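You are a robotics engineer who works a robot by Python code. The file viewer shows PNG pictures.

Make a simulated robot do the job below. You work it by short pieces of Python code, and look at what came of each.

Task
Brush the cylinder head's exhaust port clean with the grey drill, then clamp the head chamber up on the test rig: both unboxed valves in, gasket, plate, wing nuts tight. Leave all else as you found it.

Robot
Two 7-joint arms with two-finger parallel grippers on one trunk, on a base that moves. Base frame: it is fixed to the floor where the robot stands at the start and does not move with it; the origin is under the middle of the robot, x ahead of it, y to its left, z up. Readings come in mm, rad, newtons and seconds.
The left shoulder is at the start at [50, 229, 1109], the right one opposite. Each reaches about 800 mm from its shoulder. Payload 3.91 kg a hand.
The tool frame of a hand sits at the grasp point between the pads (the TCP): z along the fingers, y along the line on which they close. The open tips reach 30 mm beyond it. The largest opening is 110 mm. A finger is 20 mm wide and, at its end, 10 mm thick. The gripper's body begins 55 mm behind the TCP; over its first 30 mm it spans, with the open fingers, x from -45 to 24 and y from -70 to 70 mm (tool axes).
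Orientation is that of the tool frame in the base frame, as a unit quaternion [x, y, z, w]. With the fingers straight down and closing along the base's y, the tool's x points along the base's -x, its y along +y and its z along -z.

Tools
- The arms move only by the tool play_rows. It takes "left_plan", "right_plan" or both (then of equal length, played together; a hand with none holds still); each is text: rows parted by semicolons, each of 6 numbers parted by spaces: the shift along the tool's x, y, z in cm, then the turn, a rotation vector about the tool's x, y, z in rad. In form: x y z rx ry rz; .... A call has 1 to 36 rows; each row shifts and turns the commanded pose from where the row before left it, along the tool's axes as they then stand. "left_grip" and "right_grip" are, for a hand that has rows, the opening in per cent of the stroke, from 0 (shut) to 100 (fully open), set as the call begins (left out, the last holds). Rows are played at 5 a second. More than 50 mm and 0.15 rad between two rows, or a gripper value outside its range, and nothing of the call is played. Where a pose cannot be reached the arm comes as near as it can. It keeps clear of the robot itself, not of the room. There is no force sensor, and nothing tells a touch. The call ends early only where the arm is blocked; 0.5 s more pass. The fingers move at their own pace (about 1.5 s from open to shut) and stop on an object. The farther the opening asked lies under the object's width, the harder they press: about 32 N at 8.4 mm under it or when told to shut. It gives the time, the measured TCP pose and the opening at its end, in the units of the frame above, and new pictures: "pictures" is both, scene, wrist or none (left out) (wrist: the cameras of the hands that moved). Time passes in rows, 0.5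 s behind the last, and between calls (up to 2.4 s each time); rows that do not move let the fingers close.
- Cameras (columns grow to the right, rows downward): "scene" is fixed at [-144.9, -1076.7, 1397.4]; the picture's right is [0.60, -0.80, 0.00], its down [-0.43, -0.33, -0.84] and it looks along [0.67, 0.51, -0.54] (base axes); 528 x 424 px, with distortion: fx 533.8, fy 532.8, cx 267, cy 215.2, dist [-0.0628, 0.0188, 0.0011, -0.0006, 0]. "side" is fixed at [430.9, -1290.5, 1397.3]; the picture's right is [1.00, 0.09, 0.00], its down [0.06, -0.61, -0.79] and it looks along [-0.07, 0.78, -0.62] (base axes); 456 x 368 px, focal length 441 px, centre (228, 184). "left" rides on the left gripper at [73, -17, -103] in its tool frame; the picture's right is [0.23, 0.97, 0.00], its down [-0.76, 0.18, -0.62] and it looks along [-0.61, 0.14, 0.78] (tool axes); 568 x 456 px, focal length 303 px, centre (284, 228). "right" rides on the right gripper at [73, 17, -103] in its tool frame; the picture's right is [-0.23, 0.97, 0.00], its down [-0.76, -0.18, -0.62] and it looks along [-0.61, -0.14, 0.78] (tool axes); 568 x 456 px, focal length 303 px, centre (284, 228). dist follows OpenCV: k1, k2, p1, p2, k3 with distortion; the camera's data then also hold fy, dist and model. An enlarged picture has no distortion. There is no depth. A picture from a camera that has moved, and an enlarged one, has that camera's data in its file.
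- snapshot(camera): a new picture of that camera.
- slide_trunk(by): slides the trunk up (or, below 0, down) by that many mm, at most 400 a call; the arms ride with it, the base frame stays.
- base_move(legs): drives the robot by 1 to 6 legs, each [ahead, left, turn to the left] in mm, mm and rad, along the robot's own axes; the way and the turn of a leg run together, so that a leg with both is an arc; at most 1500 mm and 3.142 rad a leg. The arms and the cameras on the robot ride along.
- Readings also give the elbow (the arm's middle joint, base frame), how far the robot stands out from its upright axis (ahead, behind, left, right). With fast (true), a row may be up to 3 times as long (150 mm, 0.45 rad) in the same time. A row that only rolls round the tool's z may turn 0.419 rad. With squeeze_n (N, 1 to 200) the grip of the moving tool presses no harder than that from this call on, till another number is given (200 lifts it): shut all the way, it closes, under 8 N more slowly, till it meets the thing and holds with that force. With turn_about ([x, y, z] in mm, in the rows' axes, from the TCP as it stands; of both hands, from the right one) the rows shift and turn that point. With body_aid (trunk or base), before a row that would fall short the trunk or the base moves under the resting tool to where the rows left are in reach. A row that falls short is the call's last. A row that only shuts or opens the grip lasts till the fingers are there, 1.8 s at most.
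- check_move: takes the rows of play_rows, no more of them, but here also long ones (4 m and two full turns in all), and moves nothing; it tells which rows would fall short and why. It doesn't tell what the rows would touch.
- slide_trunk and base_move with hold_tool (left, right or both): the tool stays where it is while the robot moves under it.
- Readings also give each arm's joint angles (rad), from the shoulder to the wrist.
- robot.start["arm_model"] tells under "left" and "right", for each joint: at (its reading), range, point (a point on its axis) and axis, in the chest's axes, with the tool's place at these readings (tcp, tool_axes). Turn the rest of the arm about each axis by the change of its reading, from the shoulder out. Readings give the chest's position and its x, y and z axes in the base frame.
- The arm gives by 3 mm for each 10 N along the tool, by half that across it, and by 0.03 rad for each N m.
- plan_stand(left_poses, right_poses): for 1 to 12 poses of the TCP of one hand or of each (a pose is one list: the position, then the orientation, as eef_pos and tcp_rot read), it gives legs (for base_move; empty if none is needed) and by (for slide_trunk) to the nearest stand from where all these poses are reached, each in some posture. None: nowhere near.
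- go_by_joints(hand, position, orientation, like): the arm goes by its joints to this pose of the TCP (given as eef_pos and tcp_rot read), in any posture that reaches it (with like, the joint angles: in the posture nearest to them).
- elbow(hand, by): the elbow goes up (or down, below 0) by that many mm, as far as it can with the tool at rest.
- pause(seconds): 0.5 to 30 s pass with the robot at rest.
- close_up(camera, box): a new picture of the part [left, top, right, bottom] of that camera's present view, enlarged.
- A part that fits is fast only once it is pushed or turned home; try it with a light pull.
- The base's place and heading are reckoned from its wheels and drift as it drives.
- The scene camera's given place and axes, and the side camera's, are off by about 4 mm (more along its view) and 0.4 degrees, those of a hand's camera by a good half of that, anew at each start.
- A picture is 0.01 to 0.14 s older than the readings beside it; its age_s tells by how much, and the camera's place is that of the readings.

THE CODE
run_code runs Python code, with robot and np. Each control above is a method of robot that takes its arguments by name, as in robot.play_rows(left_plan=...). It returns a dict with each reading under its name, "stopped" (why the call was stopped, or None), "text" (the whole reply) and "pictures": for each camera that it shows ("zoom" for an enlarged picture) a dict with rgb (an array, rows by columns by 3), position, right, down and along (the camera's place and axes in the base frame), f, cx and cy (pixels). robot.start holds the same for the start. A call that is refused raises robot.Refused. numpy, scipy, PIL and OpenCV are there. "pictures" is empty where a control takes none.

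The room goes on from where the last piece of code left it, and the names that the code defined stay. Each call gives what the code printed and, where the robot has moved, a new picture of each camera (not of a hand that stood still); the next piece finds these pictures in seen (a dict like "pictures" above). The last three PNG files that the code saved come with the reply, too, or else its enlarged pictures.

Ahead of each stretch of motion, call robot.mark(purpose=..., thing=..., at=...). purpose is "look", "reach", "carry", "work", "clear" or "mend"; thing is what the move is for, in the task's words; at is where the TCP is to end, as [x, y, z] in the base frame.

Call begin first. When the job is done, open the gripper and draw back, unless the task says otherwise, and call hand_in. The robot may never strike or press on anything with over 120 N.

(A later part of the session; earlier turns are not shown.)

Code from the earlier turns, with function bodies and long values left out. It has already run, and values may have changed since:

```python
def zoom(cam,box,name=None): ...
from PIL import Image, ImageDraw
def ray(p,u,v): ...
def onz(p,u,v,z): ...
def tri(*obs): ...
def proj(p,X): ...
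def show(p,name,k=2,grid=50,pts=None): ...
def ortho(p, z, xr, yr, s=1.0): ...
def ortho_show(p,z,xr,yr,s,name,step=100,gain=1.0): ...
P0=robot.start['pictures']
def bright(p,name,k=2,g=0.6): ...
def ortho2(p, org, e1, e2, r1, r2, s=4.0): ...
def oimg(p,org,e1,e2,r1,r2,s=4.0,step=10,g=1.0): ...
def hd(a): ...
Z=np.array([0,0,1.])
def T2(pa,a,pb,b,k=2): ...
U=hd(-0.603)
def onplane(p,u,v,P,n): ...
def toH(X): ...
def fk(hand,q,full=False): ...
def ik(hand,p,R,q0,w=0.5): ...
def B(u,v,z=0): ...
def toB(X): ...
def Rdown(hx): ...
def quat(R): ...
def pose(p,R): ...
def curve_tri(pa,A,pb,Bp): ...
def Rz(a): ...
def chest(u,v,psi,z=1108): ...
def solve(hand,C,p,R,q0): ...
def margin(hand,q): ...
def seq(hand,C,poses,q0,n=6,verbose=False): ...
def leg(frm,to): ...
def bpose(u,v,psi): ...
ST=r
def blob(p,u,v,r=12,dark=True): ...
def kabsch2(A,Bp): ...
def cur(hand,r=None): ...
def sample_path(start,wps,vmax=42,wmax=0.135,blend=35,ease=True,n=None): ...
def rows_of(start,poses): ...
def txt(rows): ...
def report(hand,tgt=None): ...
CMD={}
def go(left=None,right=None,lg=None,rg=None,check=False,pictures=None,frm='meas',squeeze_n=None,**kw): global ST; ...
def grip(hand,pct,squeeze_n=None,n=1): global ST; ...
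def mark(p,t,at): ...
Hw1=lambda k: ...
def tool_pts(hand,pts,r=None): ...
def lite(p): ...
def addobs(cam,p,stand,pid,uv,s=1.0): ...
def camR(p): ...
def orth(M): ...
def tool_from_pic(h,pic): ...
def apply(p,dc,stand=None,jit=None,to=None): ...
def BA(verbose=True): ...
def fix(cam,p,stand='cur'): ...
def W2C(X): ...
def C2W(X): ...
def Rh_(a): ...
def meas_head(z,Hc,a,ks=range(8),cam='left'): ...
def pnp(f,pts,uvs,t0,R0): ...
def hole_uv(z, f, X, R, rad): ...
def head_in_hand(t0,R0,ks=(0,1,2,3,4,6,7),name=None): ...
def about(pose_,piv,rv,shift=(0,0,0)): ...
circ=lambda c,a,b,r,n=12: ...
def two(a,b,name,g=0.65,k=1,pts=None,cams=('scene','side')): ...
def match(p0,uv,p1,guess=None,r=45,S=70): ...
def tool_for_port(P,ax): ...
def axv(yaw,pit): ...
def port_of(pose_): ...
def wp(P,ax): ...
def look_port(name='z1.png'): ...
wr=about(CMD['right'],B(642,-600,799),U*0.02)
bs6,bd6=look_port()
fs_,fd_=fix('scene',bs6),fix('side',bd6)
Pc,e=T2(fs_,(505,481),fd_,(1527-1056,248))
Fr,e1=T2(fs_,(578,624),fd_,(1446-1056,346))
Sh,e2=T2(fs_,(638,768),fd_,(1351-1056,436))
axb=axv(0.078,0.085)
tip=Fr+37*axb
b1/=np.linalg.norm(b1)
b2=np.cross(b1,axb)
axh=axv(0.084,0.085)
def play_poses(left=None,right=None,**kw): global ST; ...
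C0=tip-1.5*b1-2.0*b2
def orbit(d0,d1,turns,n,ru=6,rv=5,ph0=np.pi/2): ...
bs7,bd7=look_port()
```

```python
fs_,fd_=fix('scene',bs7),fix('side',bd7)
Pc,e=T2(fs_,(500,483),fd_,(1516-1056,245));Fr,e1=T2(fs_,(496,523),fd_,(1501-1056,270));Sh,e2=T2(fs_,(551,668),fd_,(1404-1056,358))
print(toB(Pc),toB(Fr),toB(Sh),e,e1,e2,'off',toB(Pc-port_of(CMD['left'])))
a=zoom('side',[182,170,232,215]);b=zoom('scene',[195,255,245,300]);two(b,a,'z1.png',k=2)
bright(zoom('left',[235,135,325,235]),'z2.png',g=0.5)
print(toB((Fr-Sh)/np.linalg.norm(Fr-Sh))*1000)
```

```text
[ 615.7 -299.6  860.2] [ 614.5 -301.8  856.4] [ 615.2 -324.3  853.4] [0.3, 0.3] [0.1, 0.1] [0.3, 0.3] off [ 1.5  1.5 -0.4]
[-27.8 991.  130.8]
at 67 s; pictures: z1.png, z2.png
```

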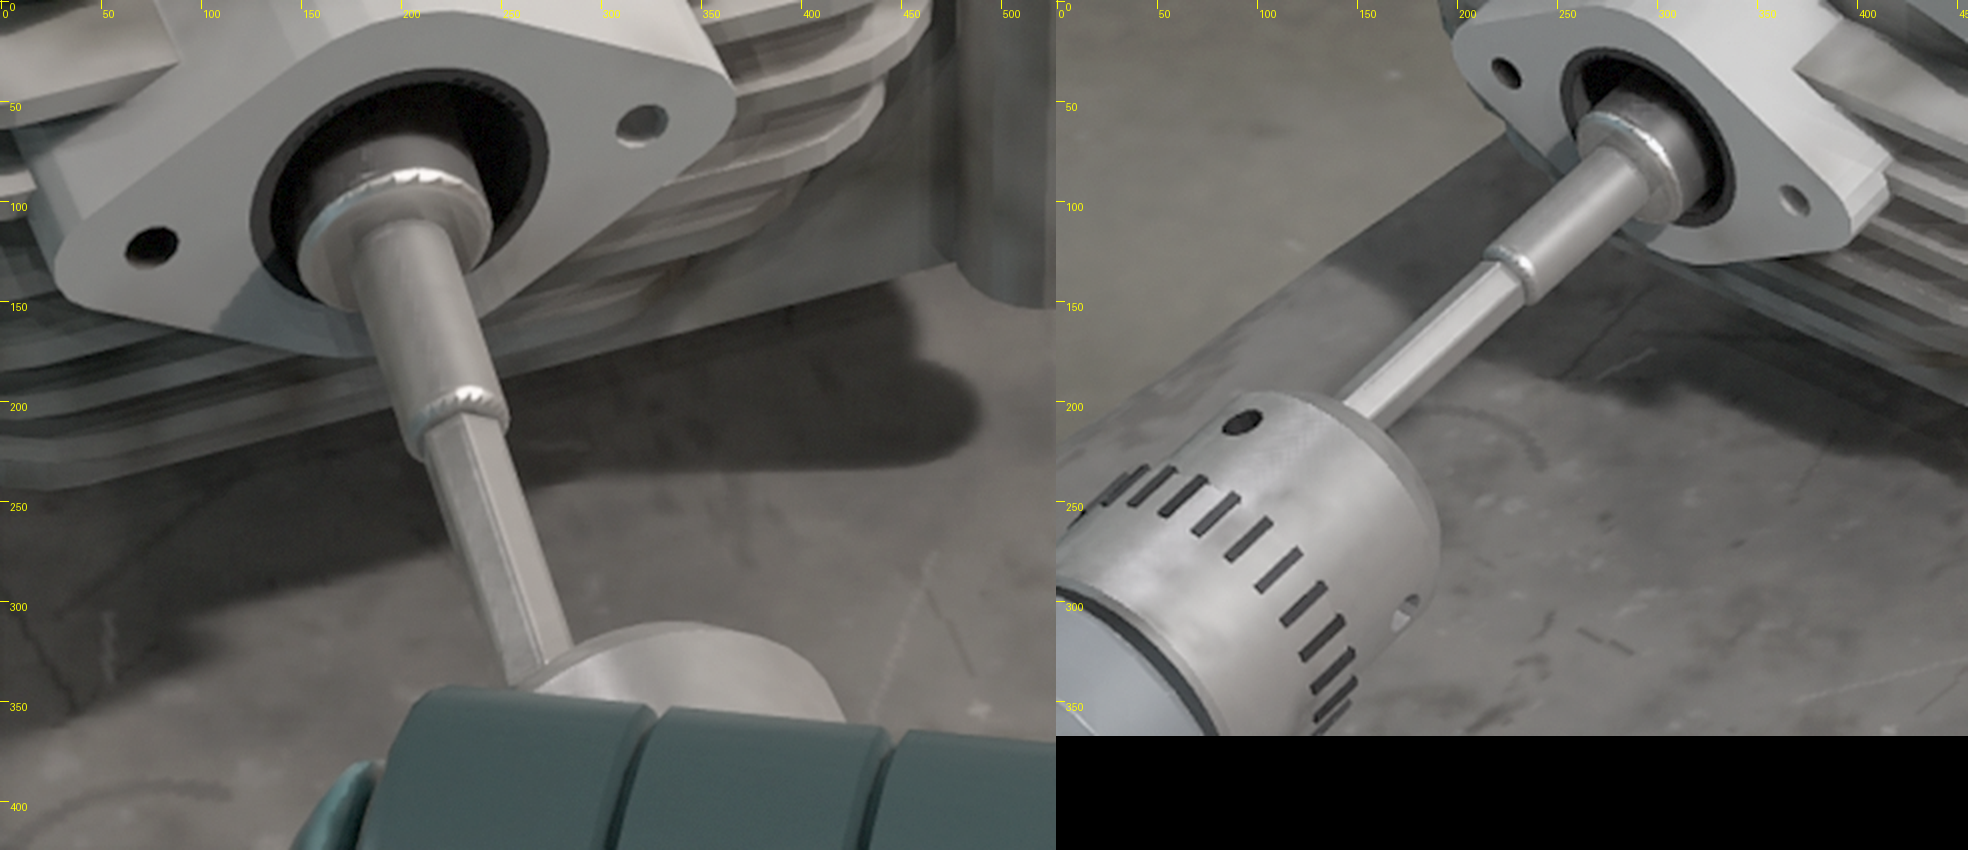

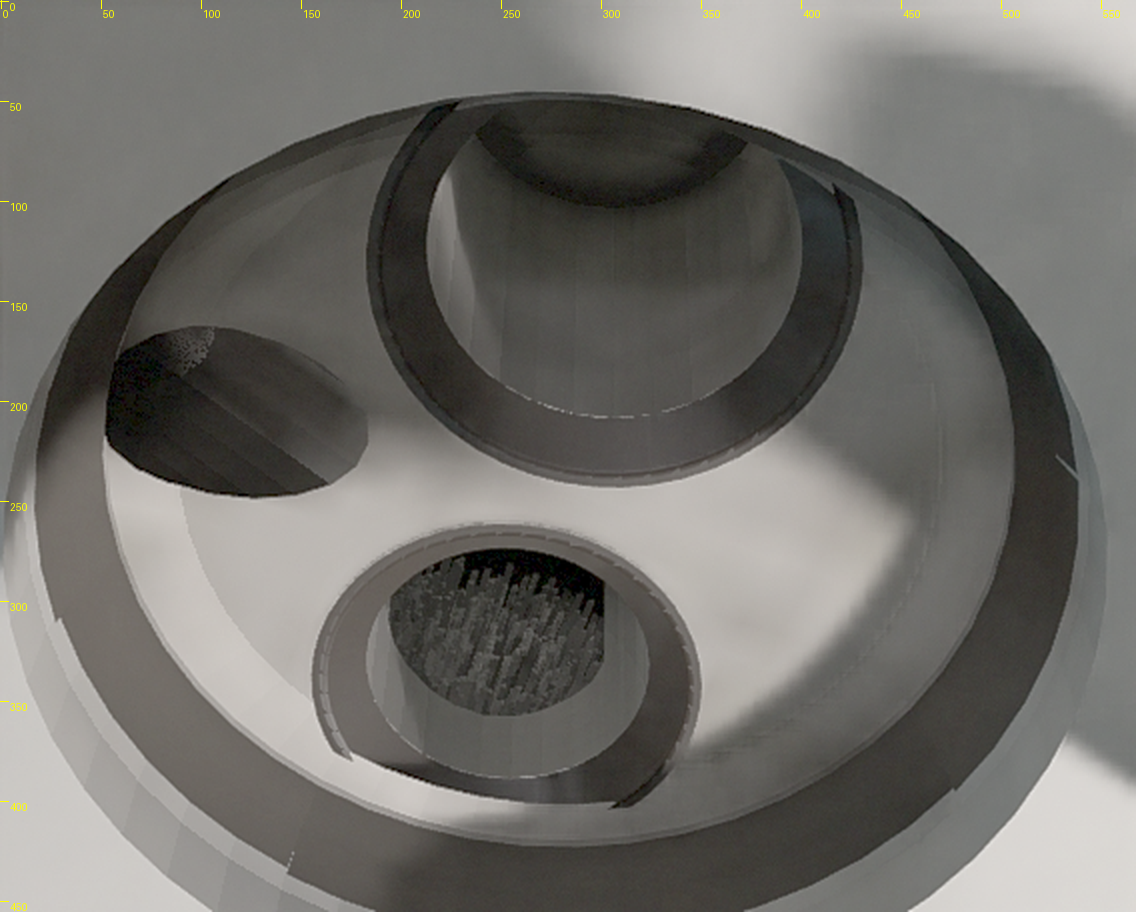

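```python
bs8=zoom('scene',[185,232,245,290]);bd8=zoom('side',[185,160,245,215]);zd8=zoom('side',[80,190,220,310])
print('chuck region change',np.abs(bd8['rgb'][225:368,:150].astype(float)-bd7['rgb'][225:368,:150]).mean(),'shank',np.abs(bd8['rgb'][170:230,110:180].astype(float)-bd7['rgb'][170:230,110:180]).mean())
Image.fromarray(np.hstack([bd6['rgb'],bd7['rgb'],bd8['rgb']])).resize((456*3*3//2,552),Image.LANCZOS).save('z1.png')
show(zd8,'z2.png')
z0=P0['right'];q=dict(z0);
im=Image.fromarray(z0['rgb'][140:230,90:230]).resize((1120,720),Image.LANCZOS);im.save('z3.png')
```

```text
chuck region change 8.354265734265734 shank 3.1483333333333334
at 69 s; pictures: z2.png, z3.png
```

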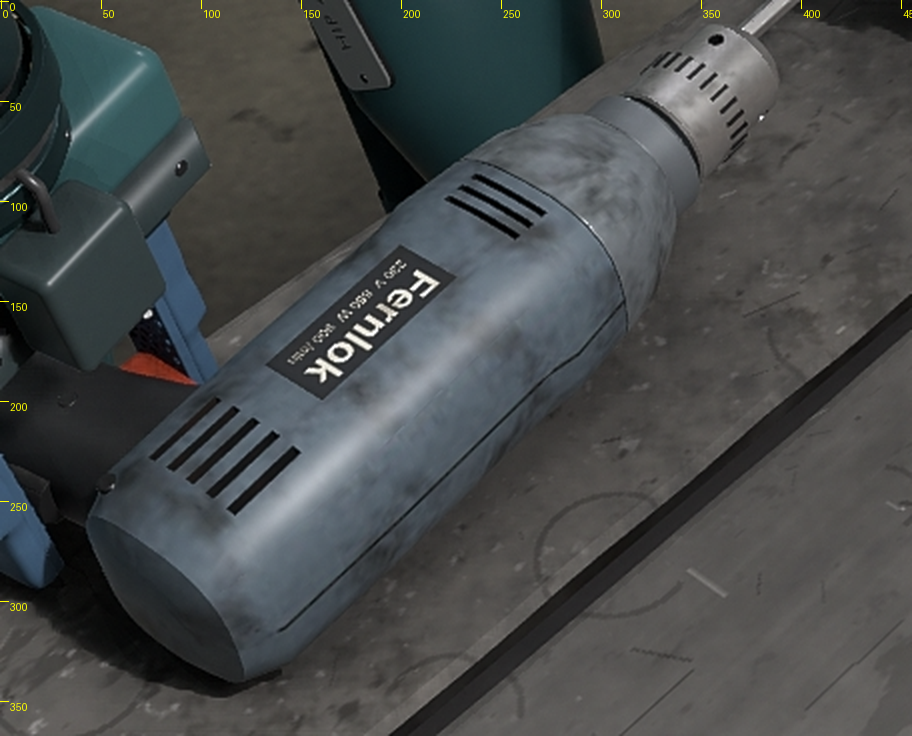

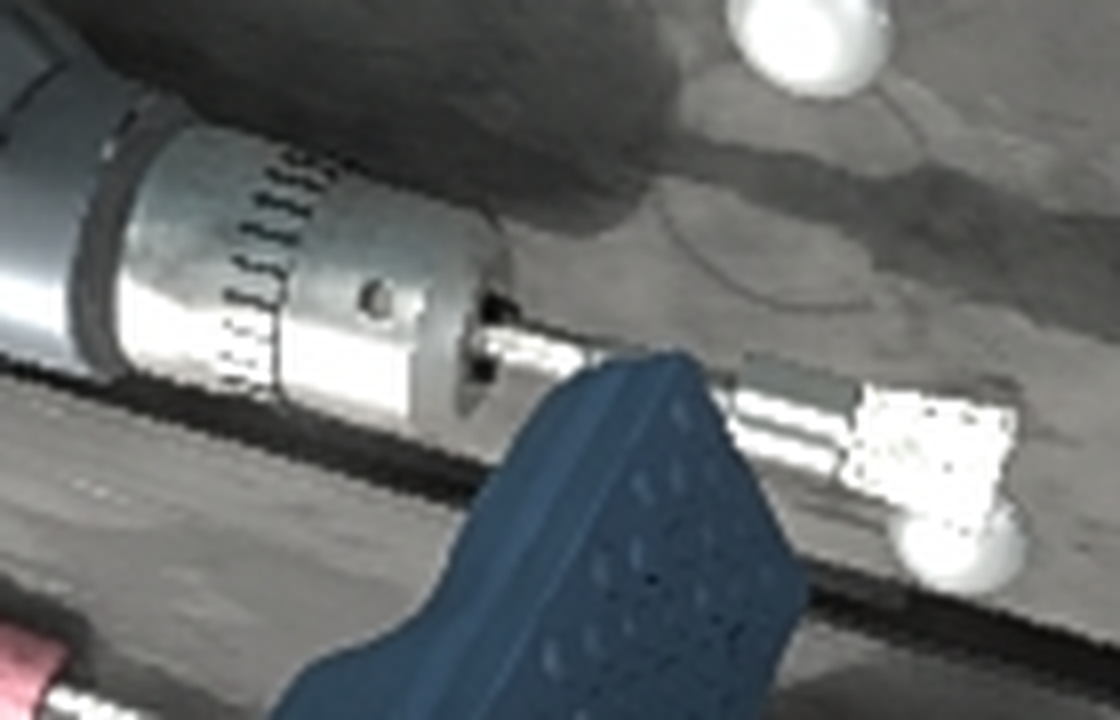

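View /workdir/runs/start0/z1.png

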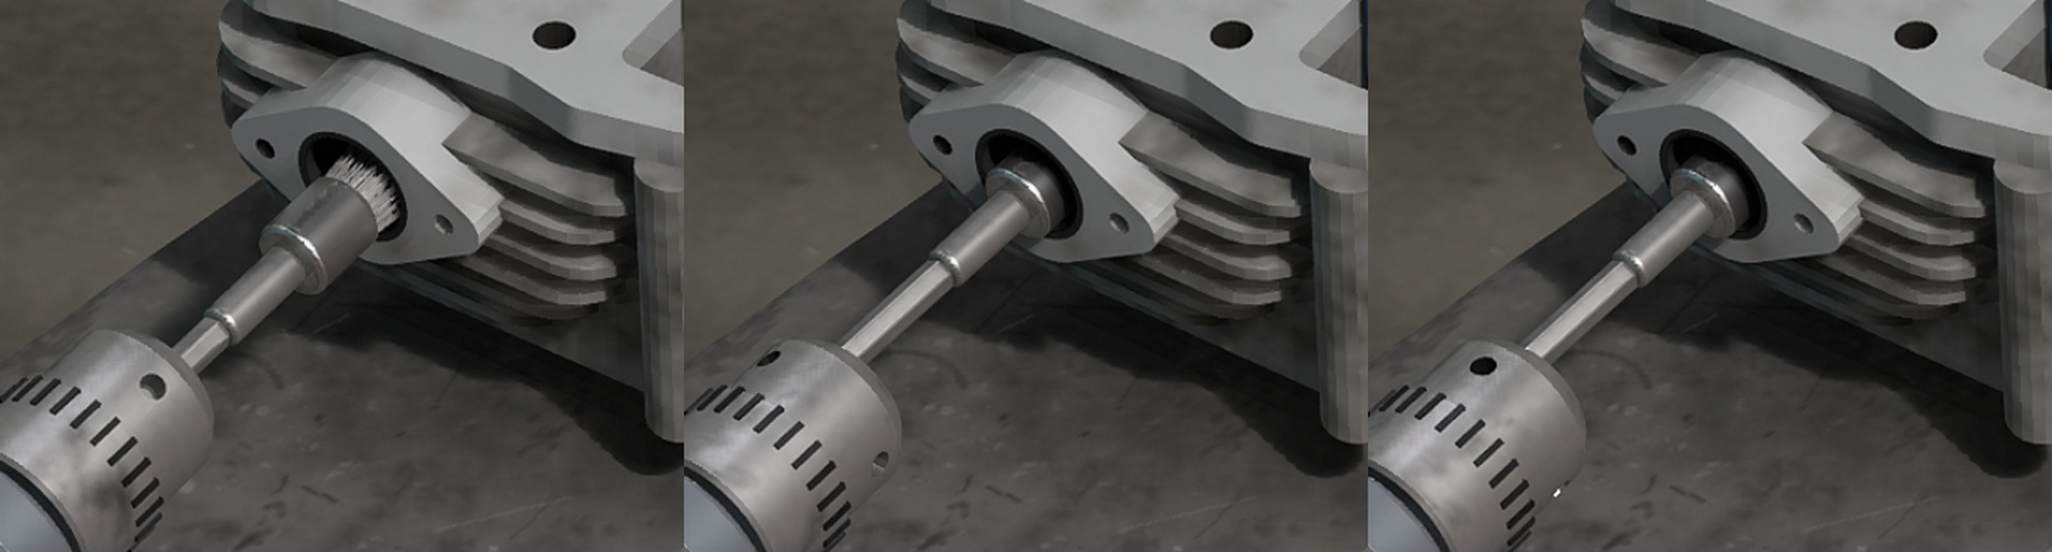

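```python
OFFP=Pc-port_of(CMD['left'])
mark("mend","brush of the grey drill",CMD['left'][0]+B(2,10,-8))
axh=axv(0.10,0.02)
go(left=[wp(Pc+B(-0.3,6,0.3),axv(0.088,0.07)),wp(Pc+B(0.5,11,-7),axh)],frm='cmd',vmax=3,wmax=0.02,blend=3)
report('right',CMD['right'])
bs9=zoom('scene',[188,245,248,303]);bd9=zoom('side',[182,165,242,220]);two(bs9,bd9,'z1.png',k=2)
```

```text
rows 8 t 71.6 stopped: None chest z 1189.2
left B[ 611.9 -229.1  896. ] w=92.0 q=[ 1.28  0.78 -1.64  2.2   1.24 -1.5  -0.03] elb=[ 555.4   60.6 1118.4] errB=[3.2 0.1 1.5] rot(mrad,B)=[ 5.1  4.2 -7.7]
right B[ 576.3 -581.4  842.4] w=57.0 q=[ 0.88  1.13 -1.45  2.28 -2.07  1.24 -2.15] elb=[ 450.5 -874.  1094.1] errB=[-0.7  0.1  0.5] rot(mrad,B)=[-33.5  -7.2   7.7]
at 72 s; pictures: scene, left, side, z1.png
```

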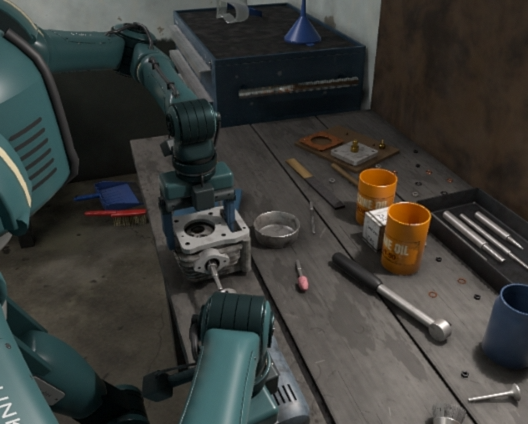

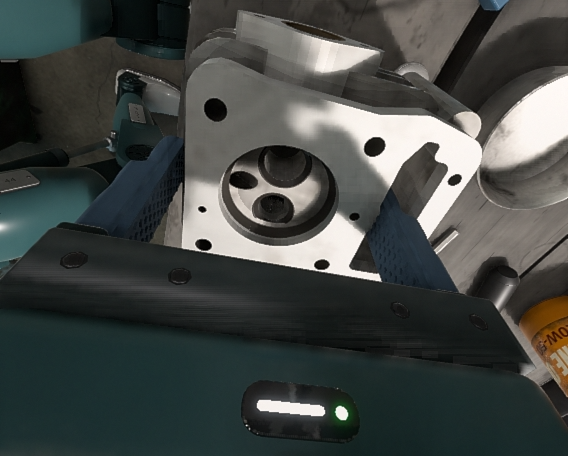

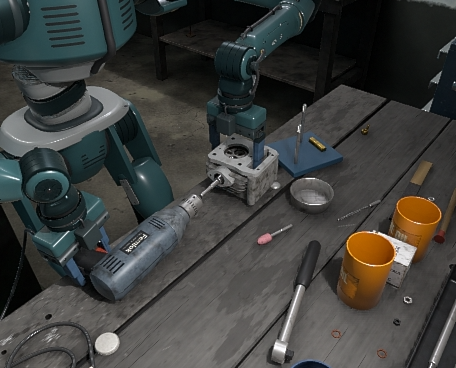

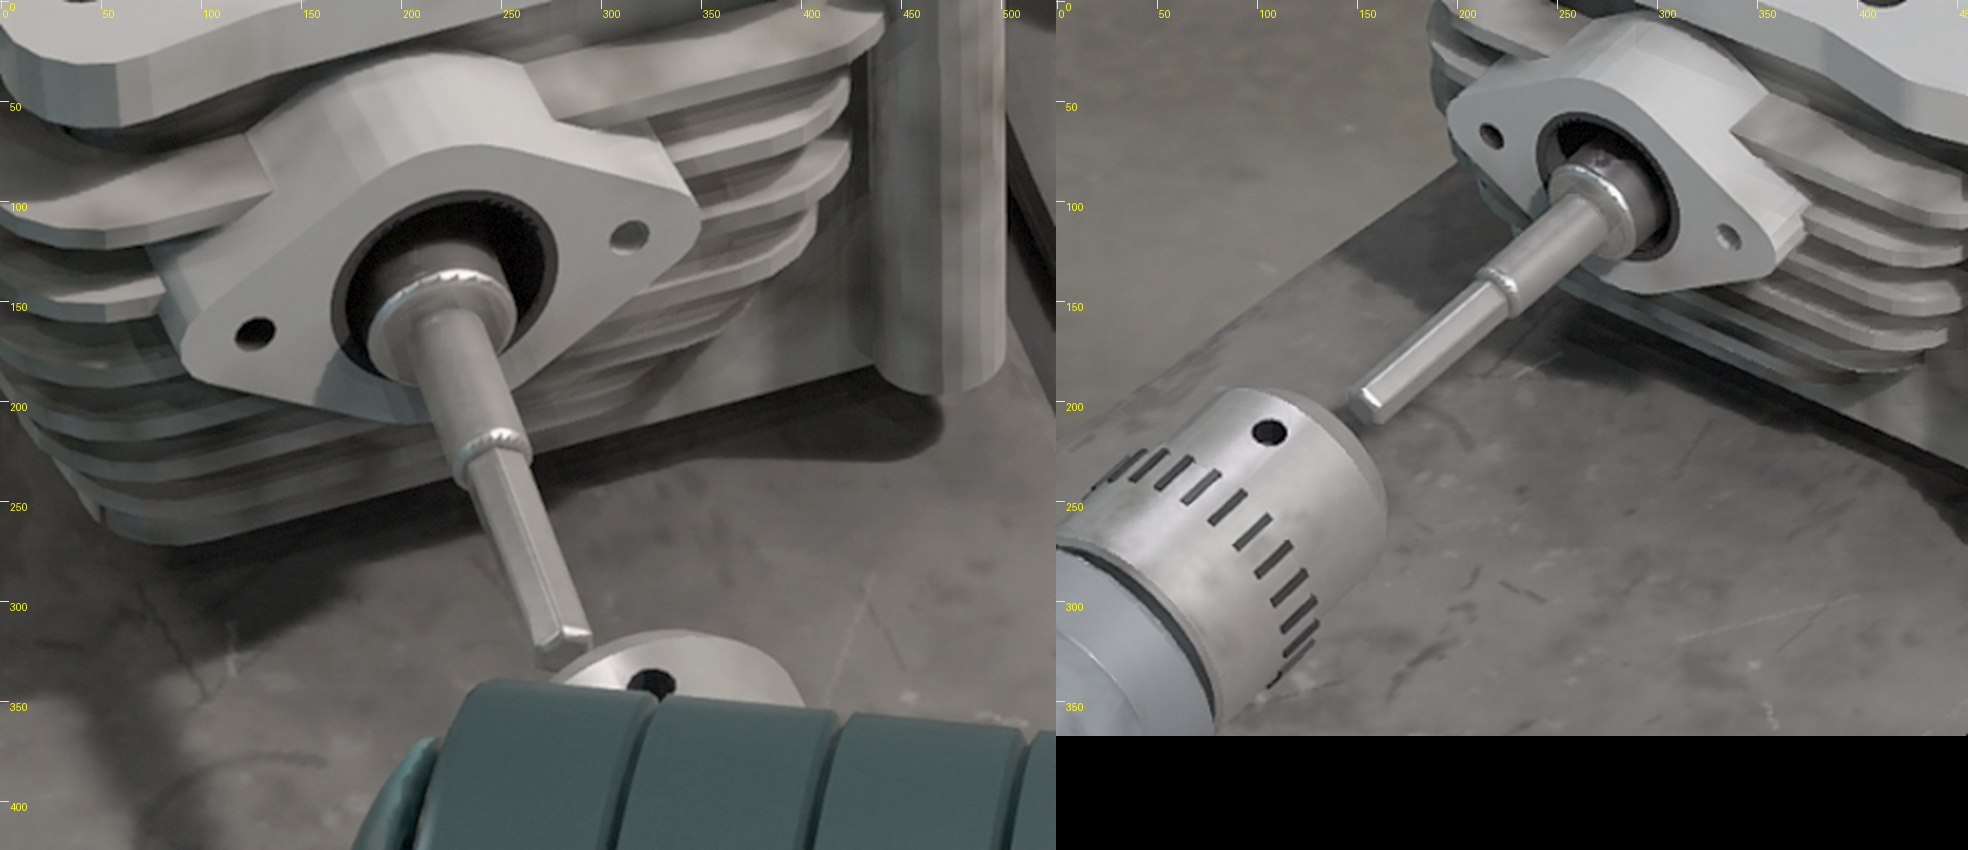

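```python
fs9,fd9=fix('scene',bs9),fix('side',bd9)
Pc,e=T2(fs9,(444,286),fd9,(1608-1056,186));Fr,e1=T2(fs9,(441,328),fd9,(1591-1056,211));Sh,e2=T2(fs9,(492,461),fd9,(1498-1056,292));En,e3=T2(fs9,(563,649),fd9,(1366-1056,406))
print('port',toB(Pc),'Fr',toB(Fr),'Sh',toB(Sh),'End',toB(En),e,e1,e2,e3,'dir',toB((Fr-En)/np.linalg.norm(Fr-En))*1000,np.linalg.norm(Fr-En))
from scipy.ndimage import map_coordinates as mc, gaussian_filter
def gradimg(p,s=1.0):
    g=gaussian_filter(np.log(p['rgb'].astype(float).mean(2)+20),s);return np.gradient(g,axis=1),np.gradient(g,axis=0)
def frame_of(ax):
    b1=np.cross(ax,Z);b1/=np.linalg.norm(b1);return b1,np.cross(b1,ax)
# reference: picture 6, where the bit was in the chuck
Sh6=B(620.4,-341.6,852.0);ax6=axv(0.078,0.085)
b1,b2=frame_of(ax6)
pts=circ(Sh6-15*ax6,b1,b2,12,24)+circ(Sh6-19*ax6,b1,b2,16.5,24)+circ(Sh6-56*ax6,b1,b2,20,24)+[Sh6-15*ax6]
two(bs6,bd6,'z1.png',k=2,pts=pts)
ax9=axv(0.083,0.053);b1,b2=frame_of(ax9);Sh9=B(619.2,-342.1,844.6)
pts=circ(Sh9-15*ax9,b1,b2,12,24)+circ(Sh9-19*ax9,b1,b2,16.5,24)+circ(Sh9-56*ax9,b1,b2,20,24)+[Sh9-15*ax9]
two(bs9,bd9,'z2.png',k=2,pts=pts)
```

```text
port [ 616.3 -288.8  852.7] Fr [ 615.2 -291.4  849. ] Sh [ 615.7 -313.2  846.8] End [ 616.3 -343.   843.9] [0.2, 0.2] [0.2, 0.2] [0.2, 0.2] [0.1, 0.1] dir [-21.6 995.   97.2] 51.82470024366718
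at 72 s; pictures: z1.png, z2.png
```

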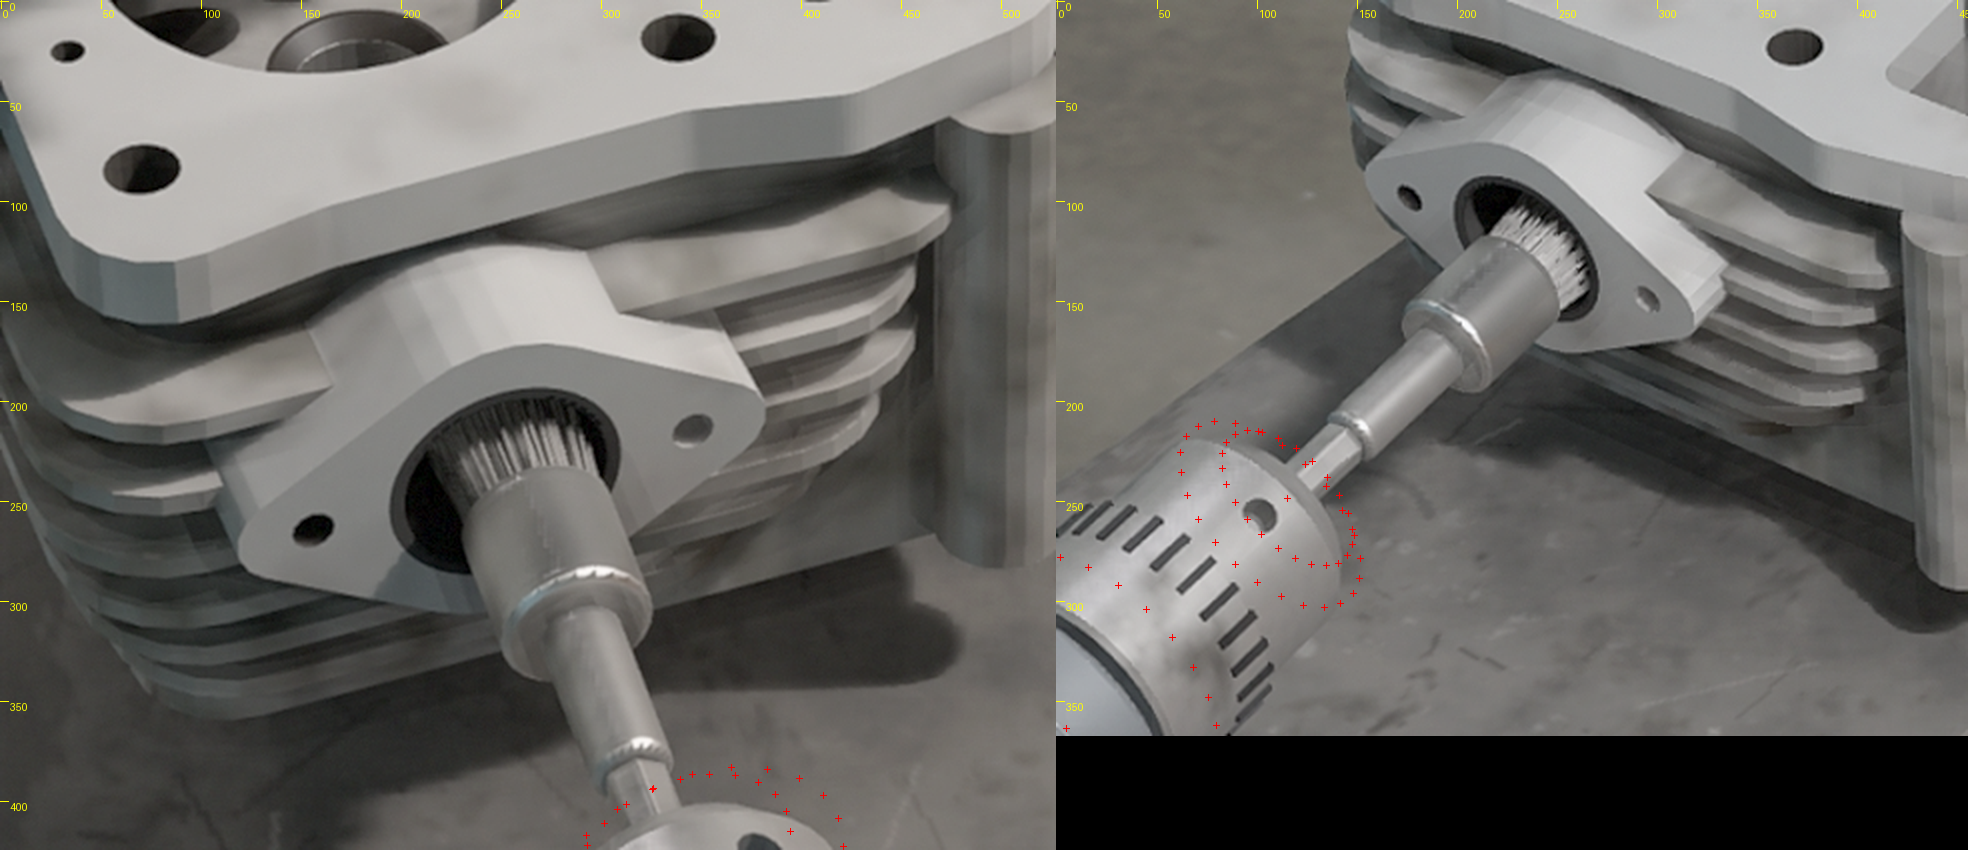

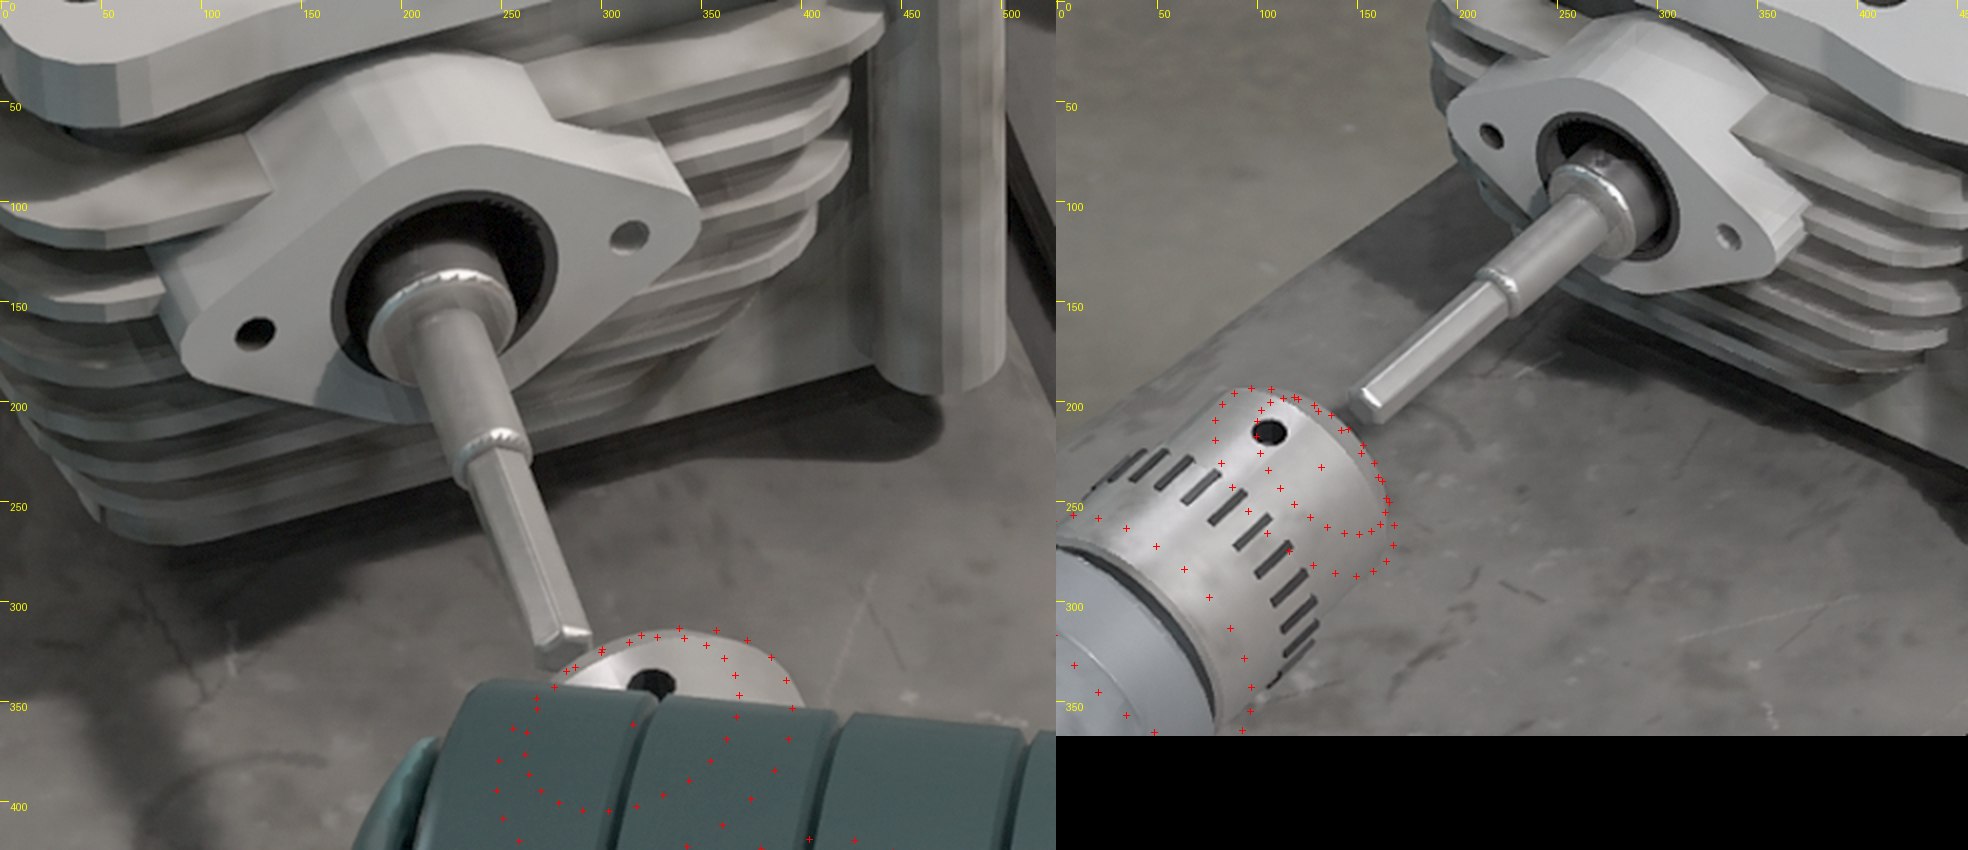

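```python
CF=Sh9-15.3*ax9+B(-0.2,0,0)   # chuck face centre
tgt=CF+4*ax9
w=about(CMD['left'],En,Z*0.045+U*(-0.012),tgt-En)
w0=(w[0]+7*ax9,w[1])
go(left=[w0,w],frm='cmd',vmax=2.5,wmax=0.02,blend=3)
bs10=zoom('scene',[188,245,248,303]);bd10=zoom('side',[182,165,242,220])
pts=[CF+k*ax9 for k in (0,4,14,24,34,44,56)]+circ(CF-4*ax9,b1,b2,16.5,24)
two(bs10,bd10,'z1.png',k=2,pts=pts)
```

```text
rows 7 t 75.4 stopped: None chest z 1189.2
left B[ 610.2 -238.   893.2] w=92.0 q=[ 1.26  0.76 -1.63  2.2   1.23 -1.5   0.03] elb=[ 557.2   58.1 1113.3] errB=[ 2.9  1.4 -0. ] rot(mrad,B)=[  1.    2.4 -10.5]
at 76 s; pictures: scene, left, side, z1.png
```

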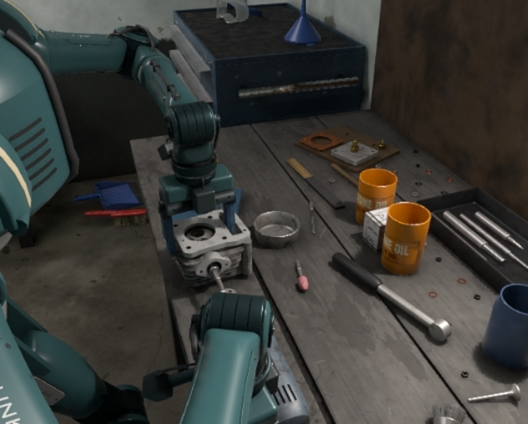

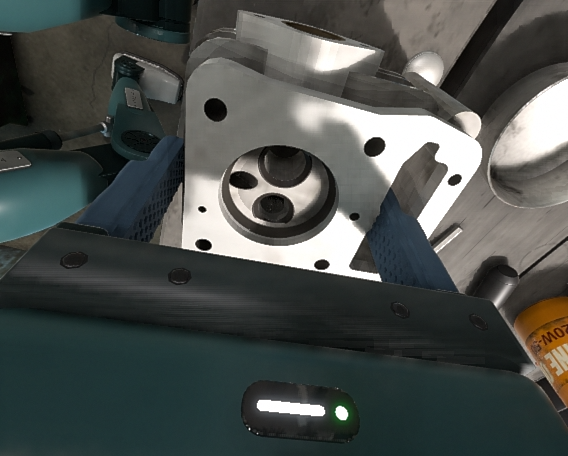

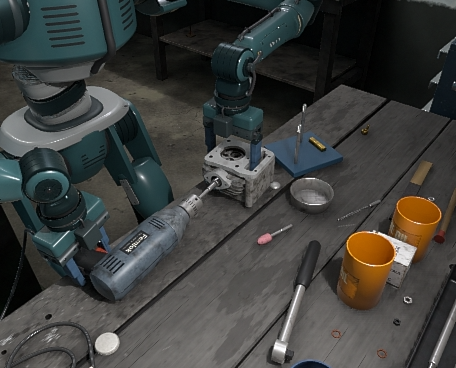

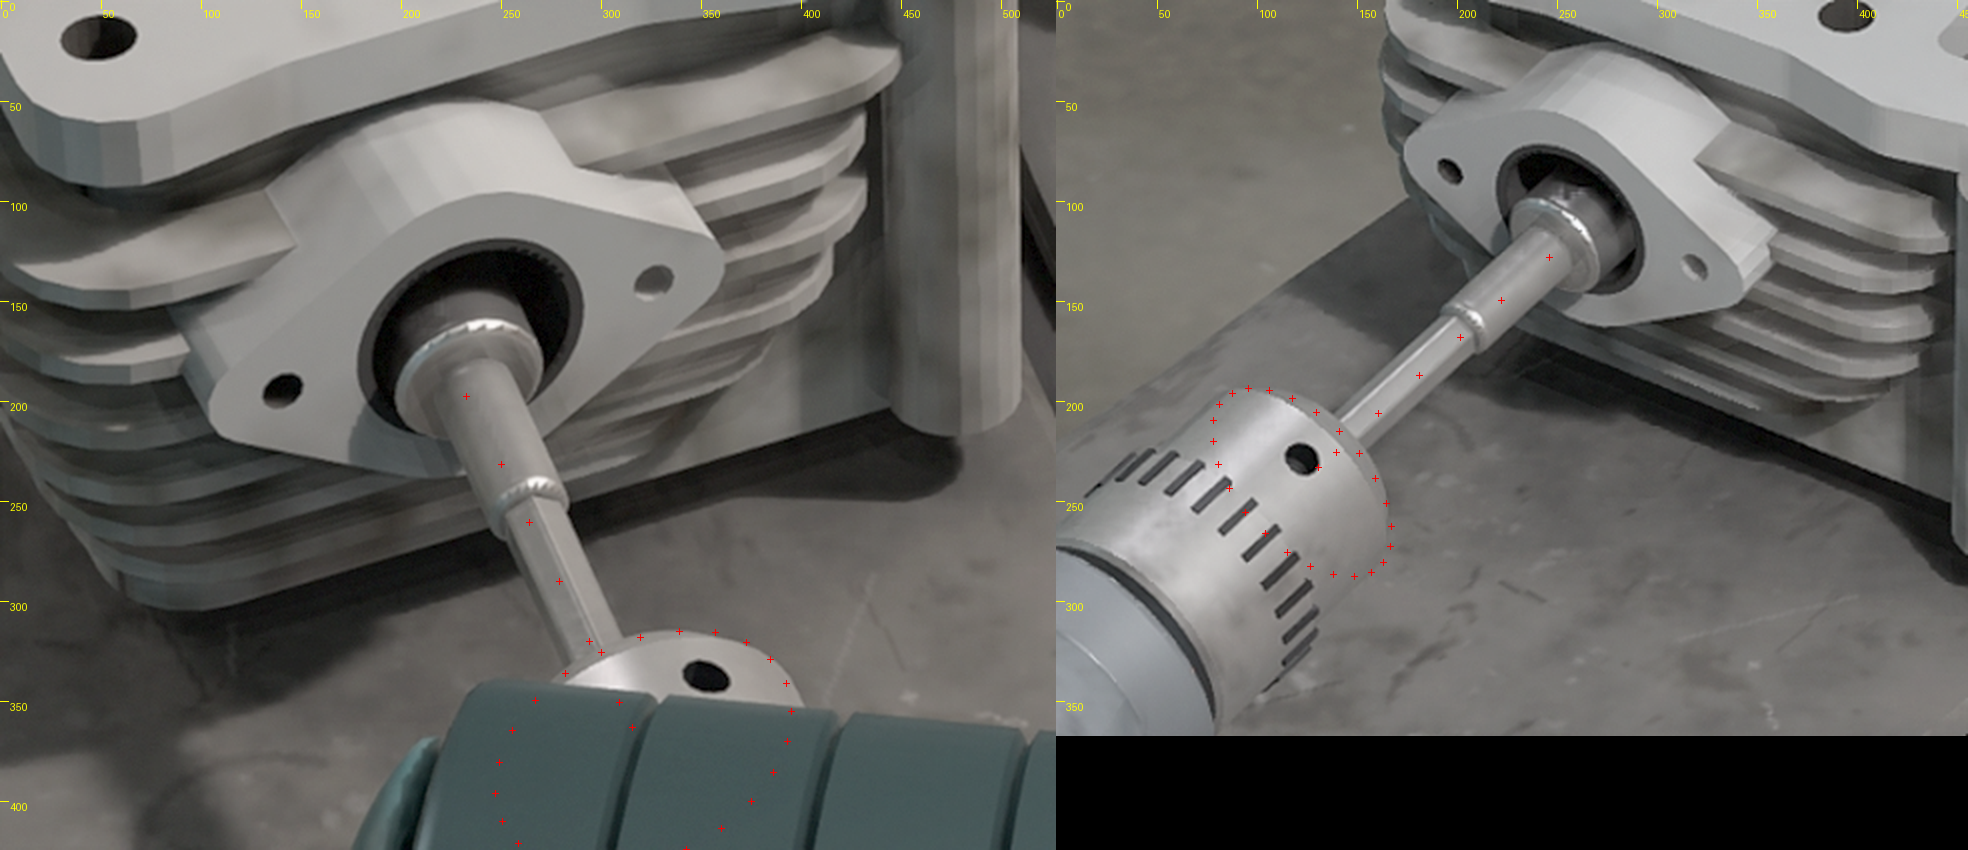

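```python
p,R=CMD['left']
go(left=[(p-10*ax9-0.5*Z,R)],frm='cmd',vmax=2.0)
report('right',CMD['right'])
bs11=zoom('scene',[188,245,248,303]);bd11=zoom('side',[182,165,242,220])
two(bs11,bd11,'z1.png',k=2,pts=pts)
```

```text
rows 7 t 79.3 stopped: None chest z 1189.2
left B[ 609.7 -247.9  893.4] w=92.0 q=[ 1.26  0.72 -1.63  2.19  1.23 -1.5   0.05] elb=[ 566.4   44.9 1114.2] errB=[1.6 1.5 1.2] rot(mrad,B)=[  1.8   4.2 -10.5]
right B[ 576.3 -581.3  842.8] w=57.1 q=[ 0.88  1.14 -1.44  2.28 -2.06  1.23 -2.15] elb=[ 446.8 -874.4 1097.9] errB=[-0.7  0.3  0.9] rot(mrad,B)=[-22.4  -2.5   6.2]
at 79 s; pictures: scene, left, side, z1.png
```

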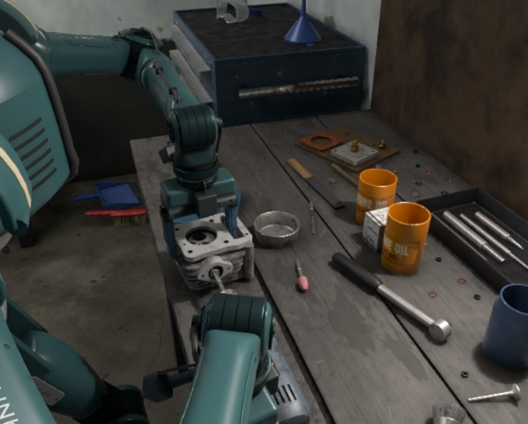

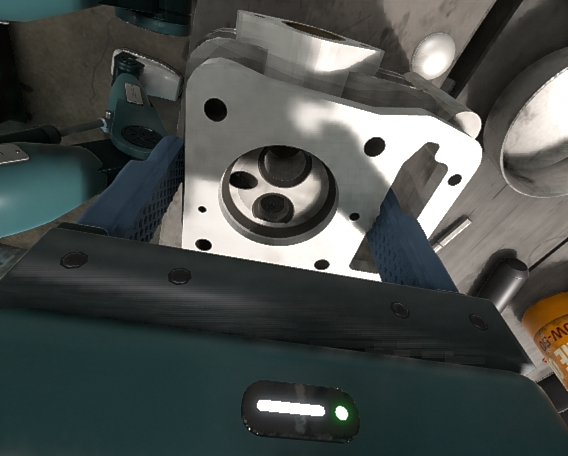

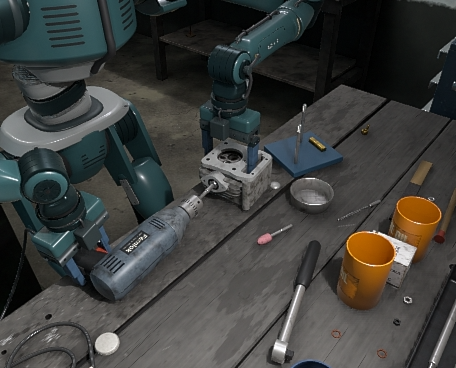

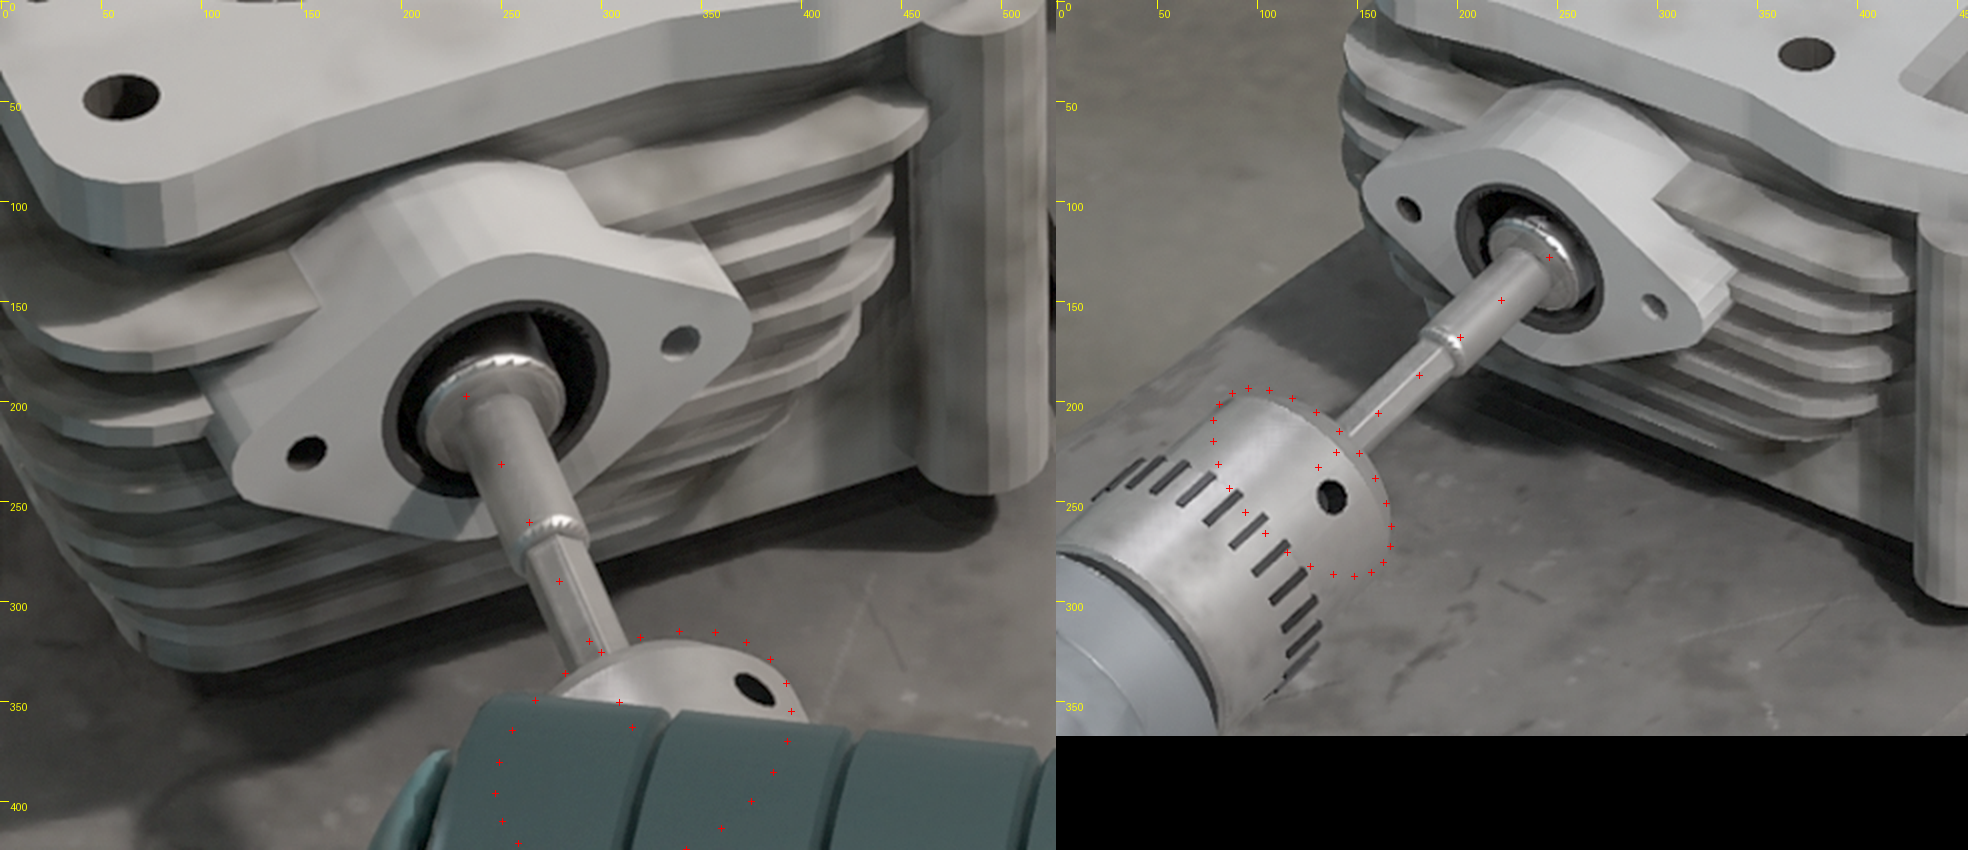

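```python
fs_,fd_=fix('scene',bs11),fix('side',bd11)
Pc,e=T2(fs_,(495,398),fd_,(1530-1056,258));Fr,e1=T2(fs_,(492,412),fd_,(1533-1056,265));Sh,e2=T2(fs_,(551,546),fd_,(1443-1056,350))
d=(Fr-Sh)/np.linalg.norm(Fr-Sh);En=Sh-30*d
print('port',toB(Pc),'Fr',toB(Fr),'Sh',toB(Sh),'End',toB(En),'dir',toB(d)*1000,'rel chuck',(En-CF)@ax9,(En-CF)@b1,(En-CF)@b2)
bs12=zoom('scene',[188,245,248,303]);bd12=zoom('side',[182,165,242,220])
print(bs11['age_s'],bs12['age_s'])
im=np.vstack([np.hstack([p['rgb'][150:380,190:420] for p in (bs10,bs11,bs12)]),np.hstack([p['rgb'][80:310,70:300] for p in (bd10,bd11,bd12)])])
Image.fromarray((255*(im/255.)**.65).astype(np.uint8)).resize((1380,920),Image.LANCZOS).save('z1.png')
```

```text
port [ 617.6 -307.9  851.1] Fr [ 617.2 -307.1  848.8] Sh [ 618.5 -328.6  846.5] End [ 620.3 -358.4  843.3] dir [-60.  992.6 105.6] rel chuck -1.1022210999062367 -0.03040386860413677 -0.41809677322219246
0.041 0.049
at 82 s; pictures: z1.png
```

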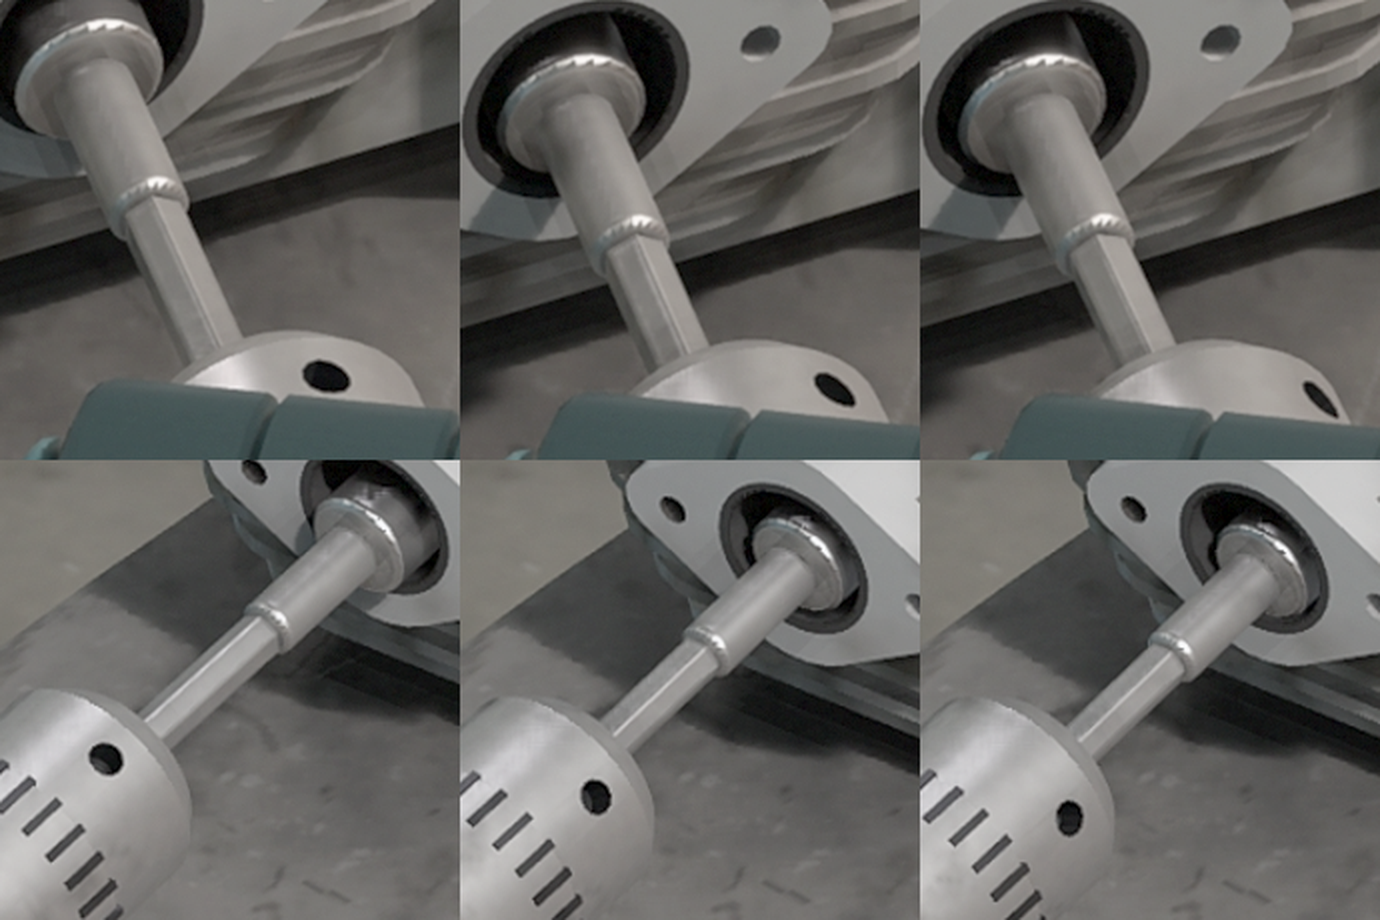

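```python
p,R=CMD['left']
go(left=[(p-3*ax9-1.5*Z-0.8*U,R)],frm='cmd',vmax=1.0)
report('right',CMD['right'])
bs13=zoom('scene',[188,245,248,303]);bd13=zoom('side',[182,165,242,220])
two(bs13,bd13,'z1.png',k=2,pts=pts)
```

```text
rows 5 t 85.5 stopped: None chest z 1189.2
left B[ 609.3 -252.7  890.8] w=92.0 q=[ 1.26  0.71 -1.63  2.18  1.22 -1.5   0.06] elb=[ 567.4   42.7 1110.8] errB=[ 1.7 -0.4  0.3] rot(mrad,B)=[  1.8   4.2 -10.5]
right B[ 576.2 -581.3  842.9] w=57.1 q=[ 0.88  1.14 -1.44  2.28 -2.06  1.23 -2.16] elb=[ 446.8 -874.4 1097.9] errB=[-0.8  0.2  1. ] rot(mrad,B)=[-21.7  -4.4   6. ]
at 86 s; pictures: scene, side, z1.png
```

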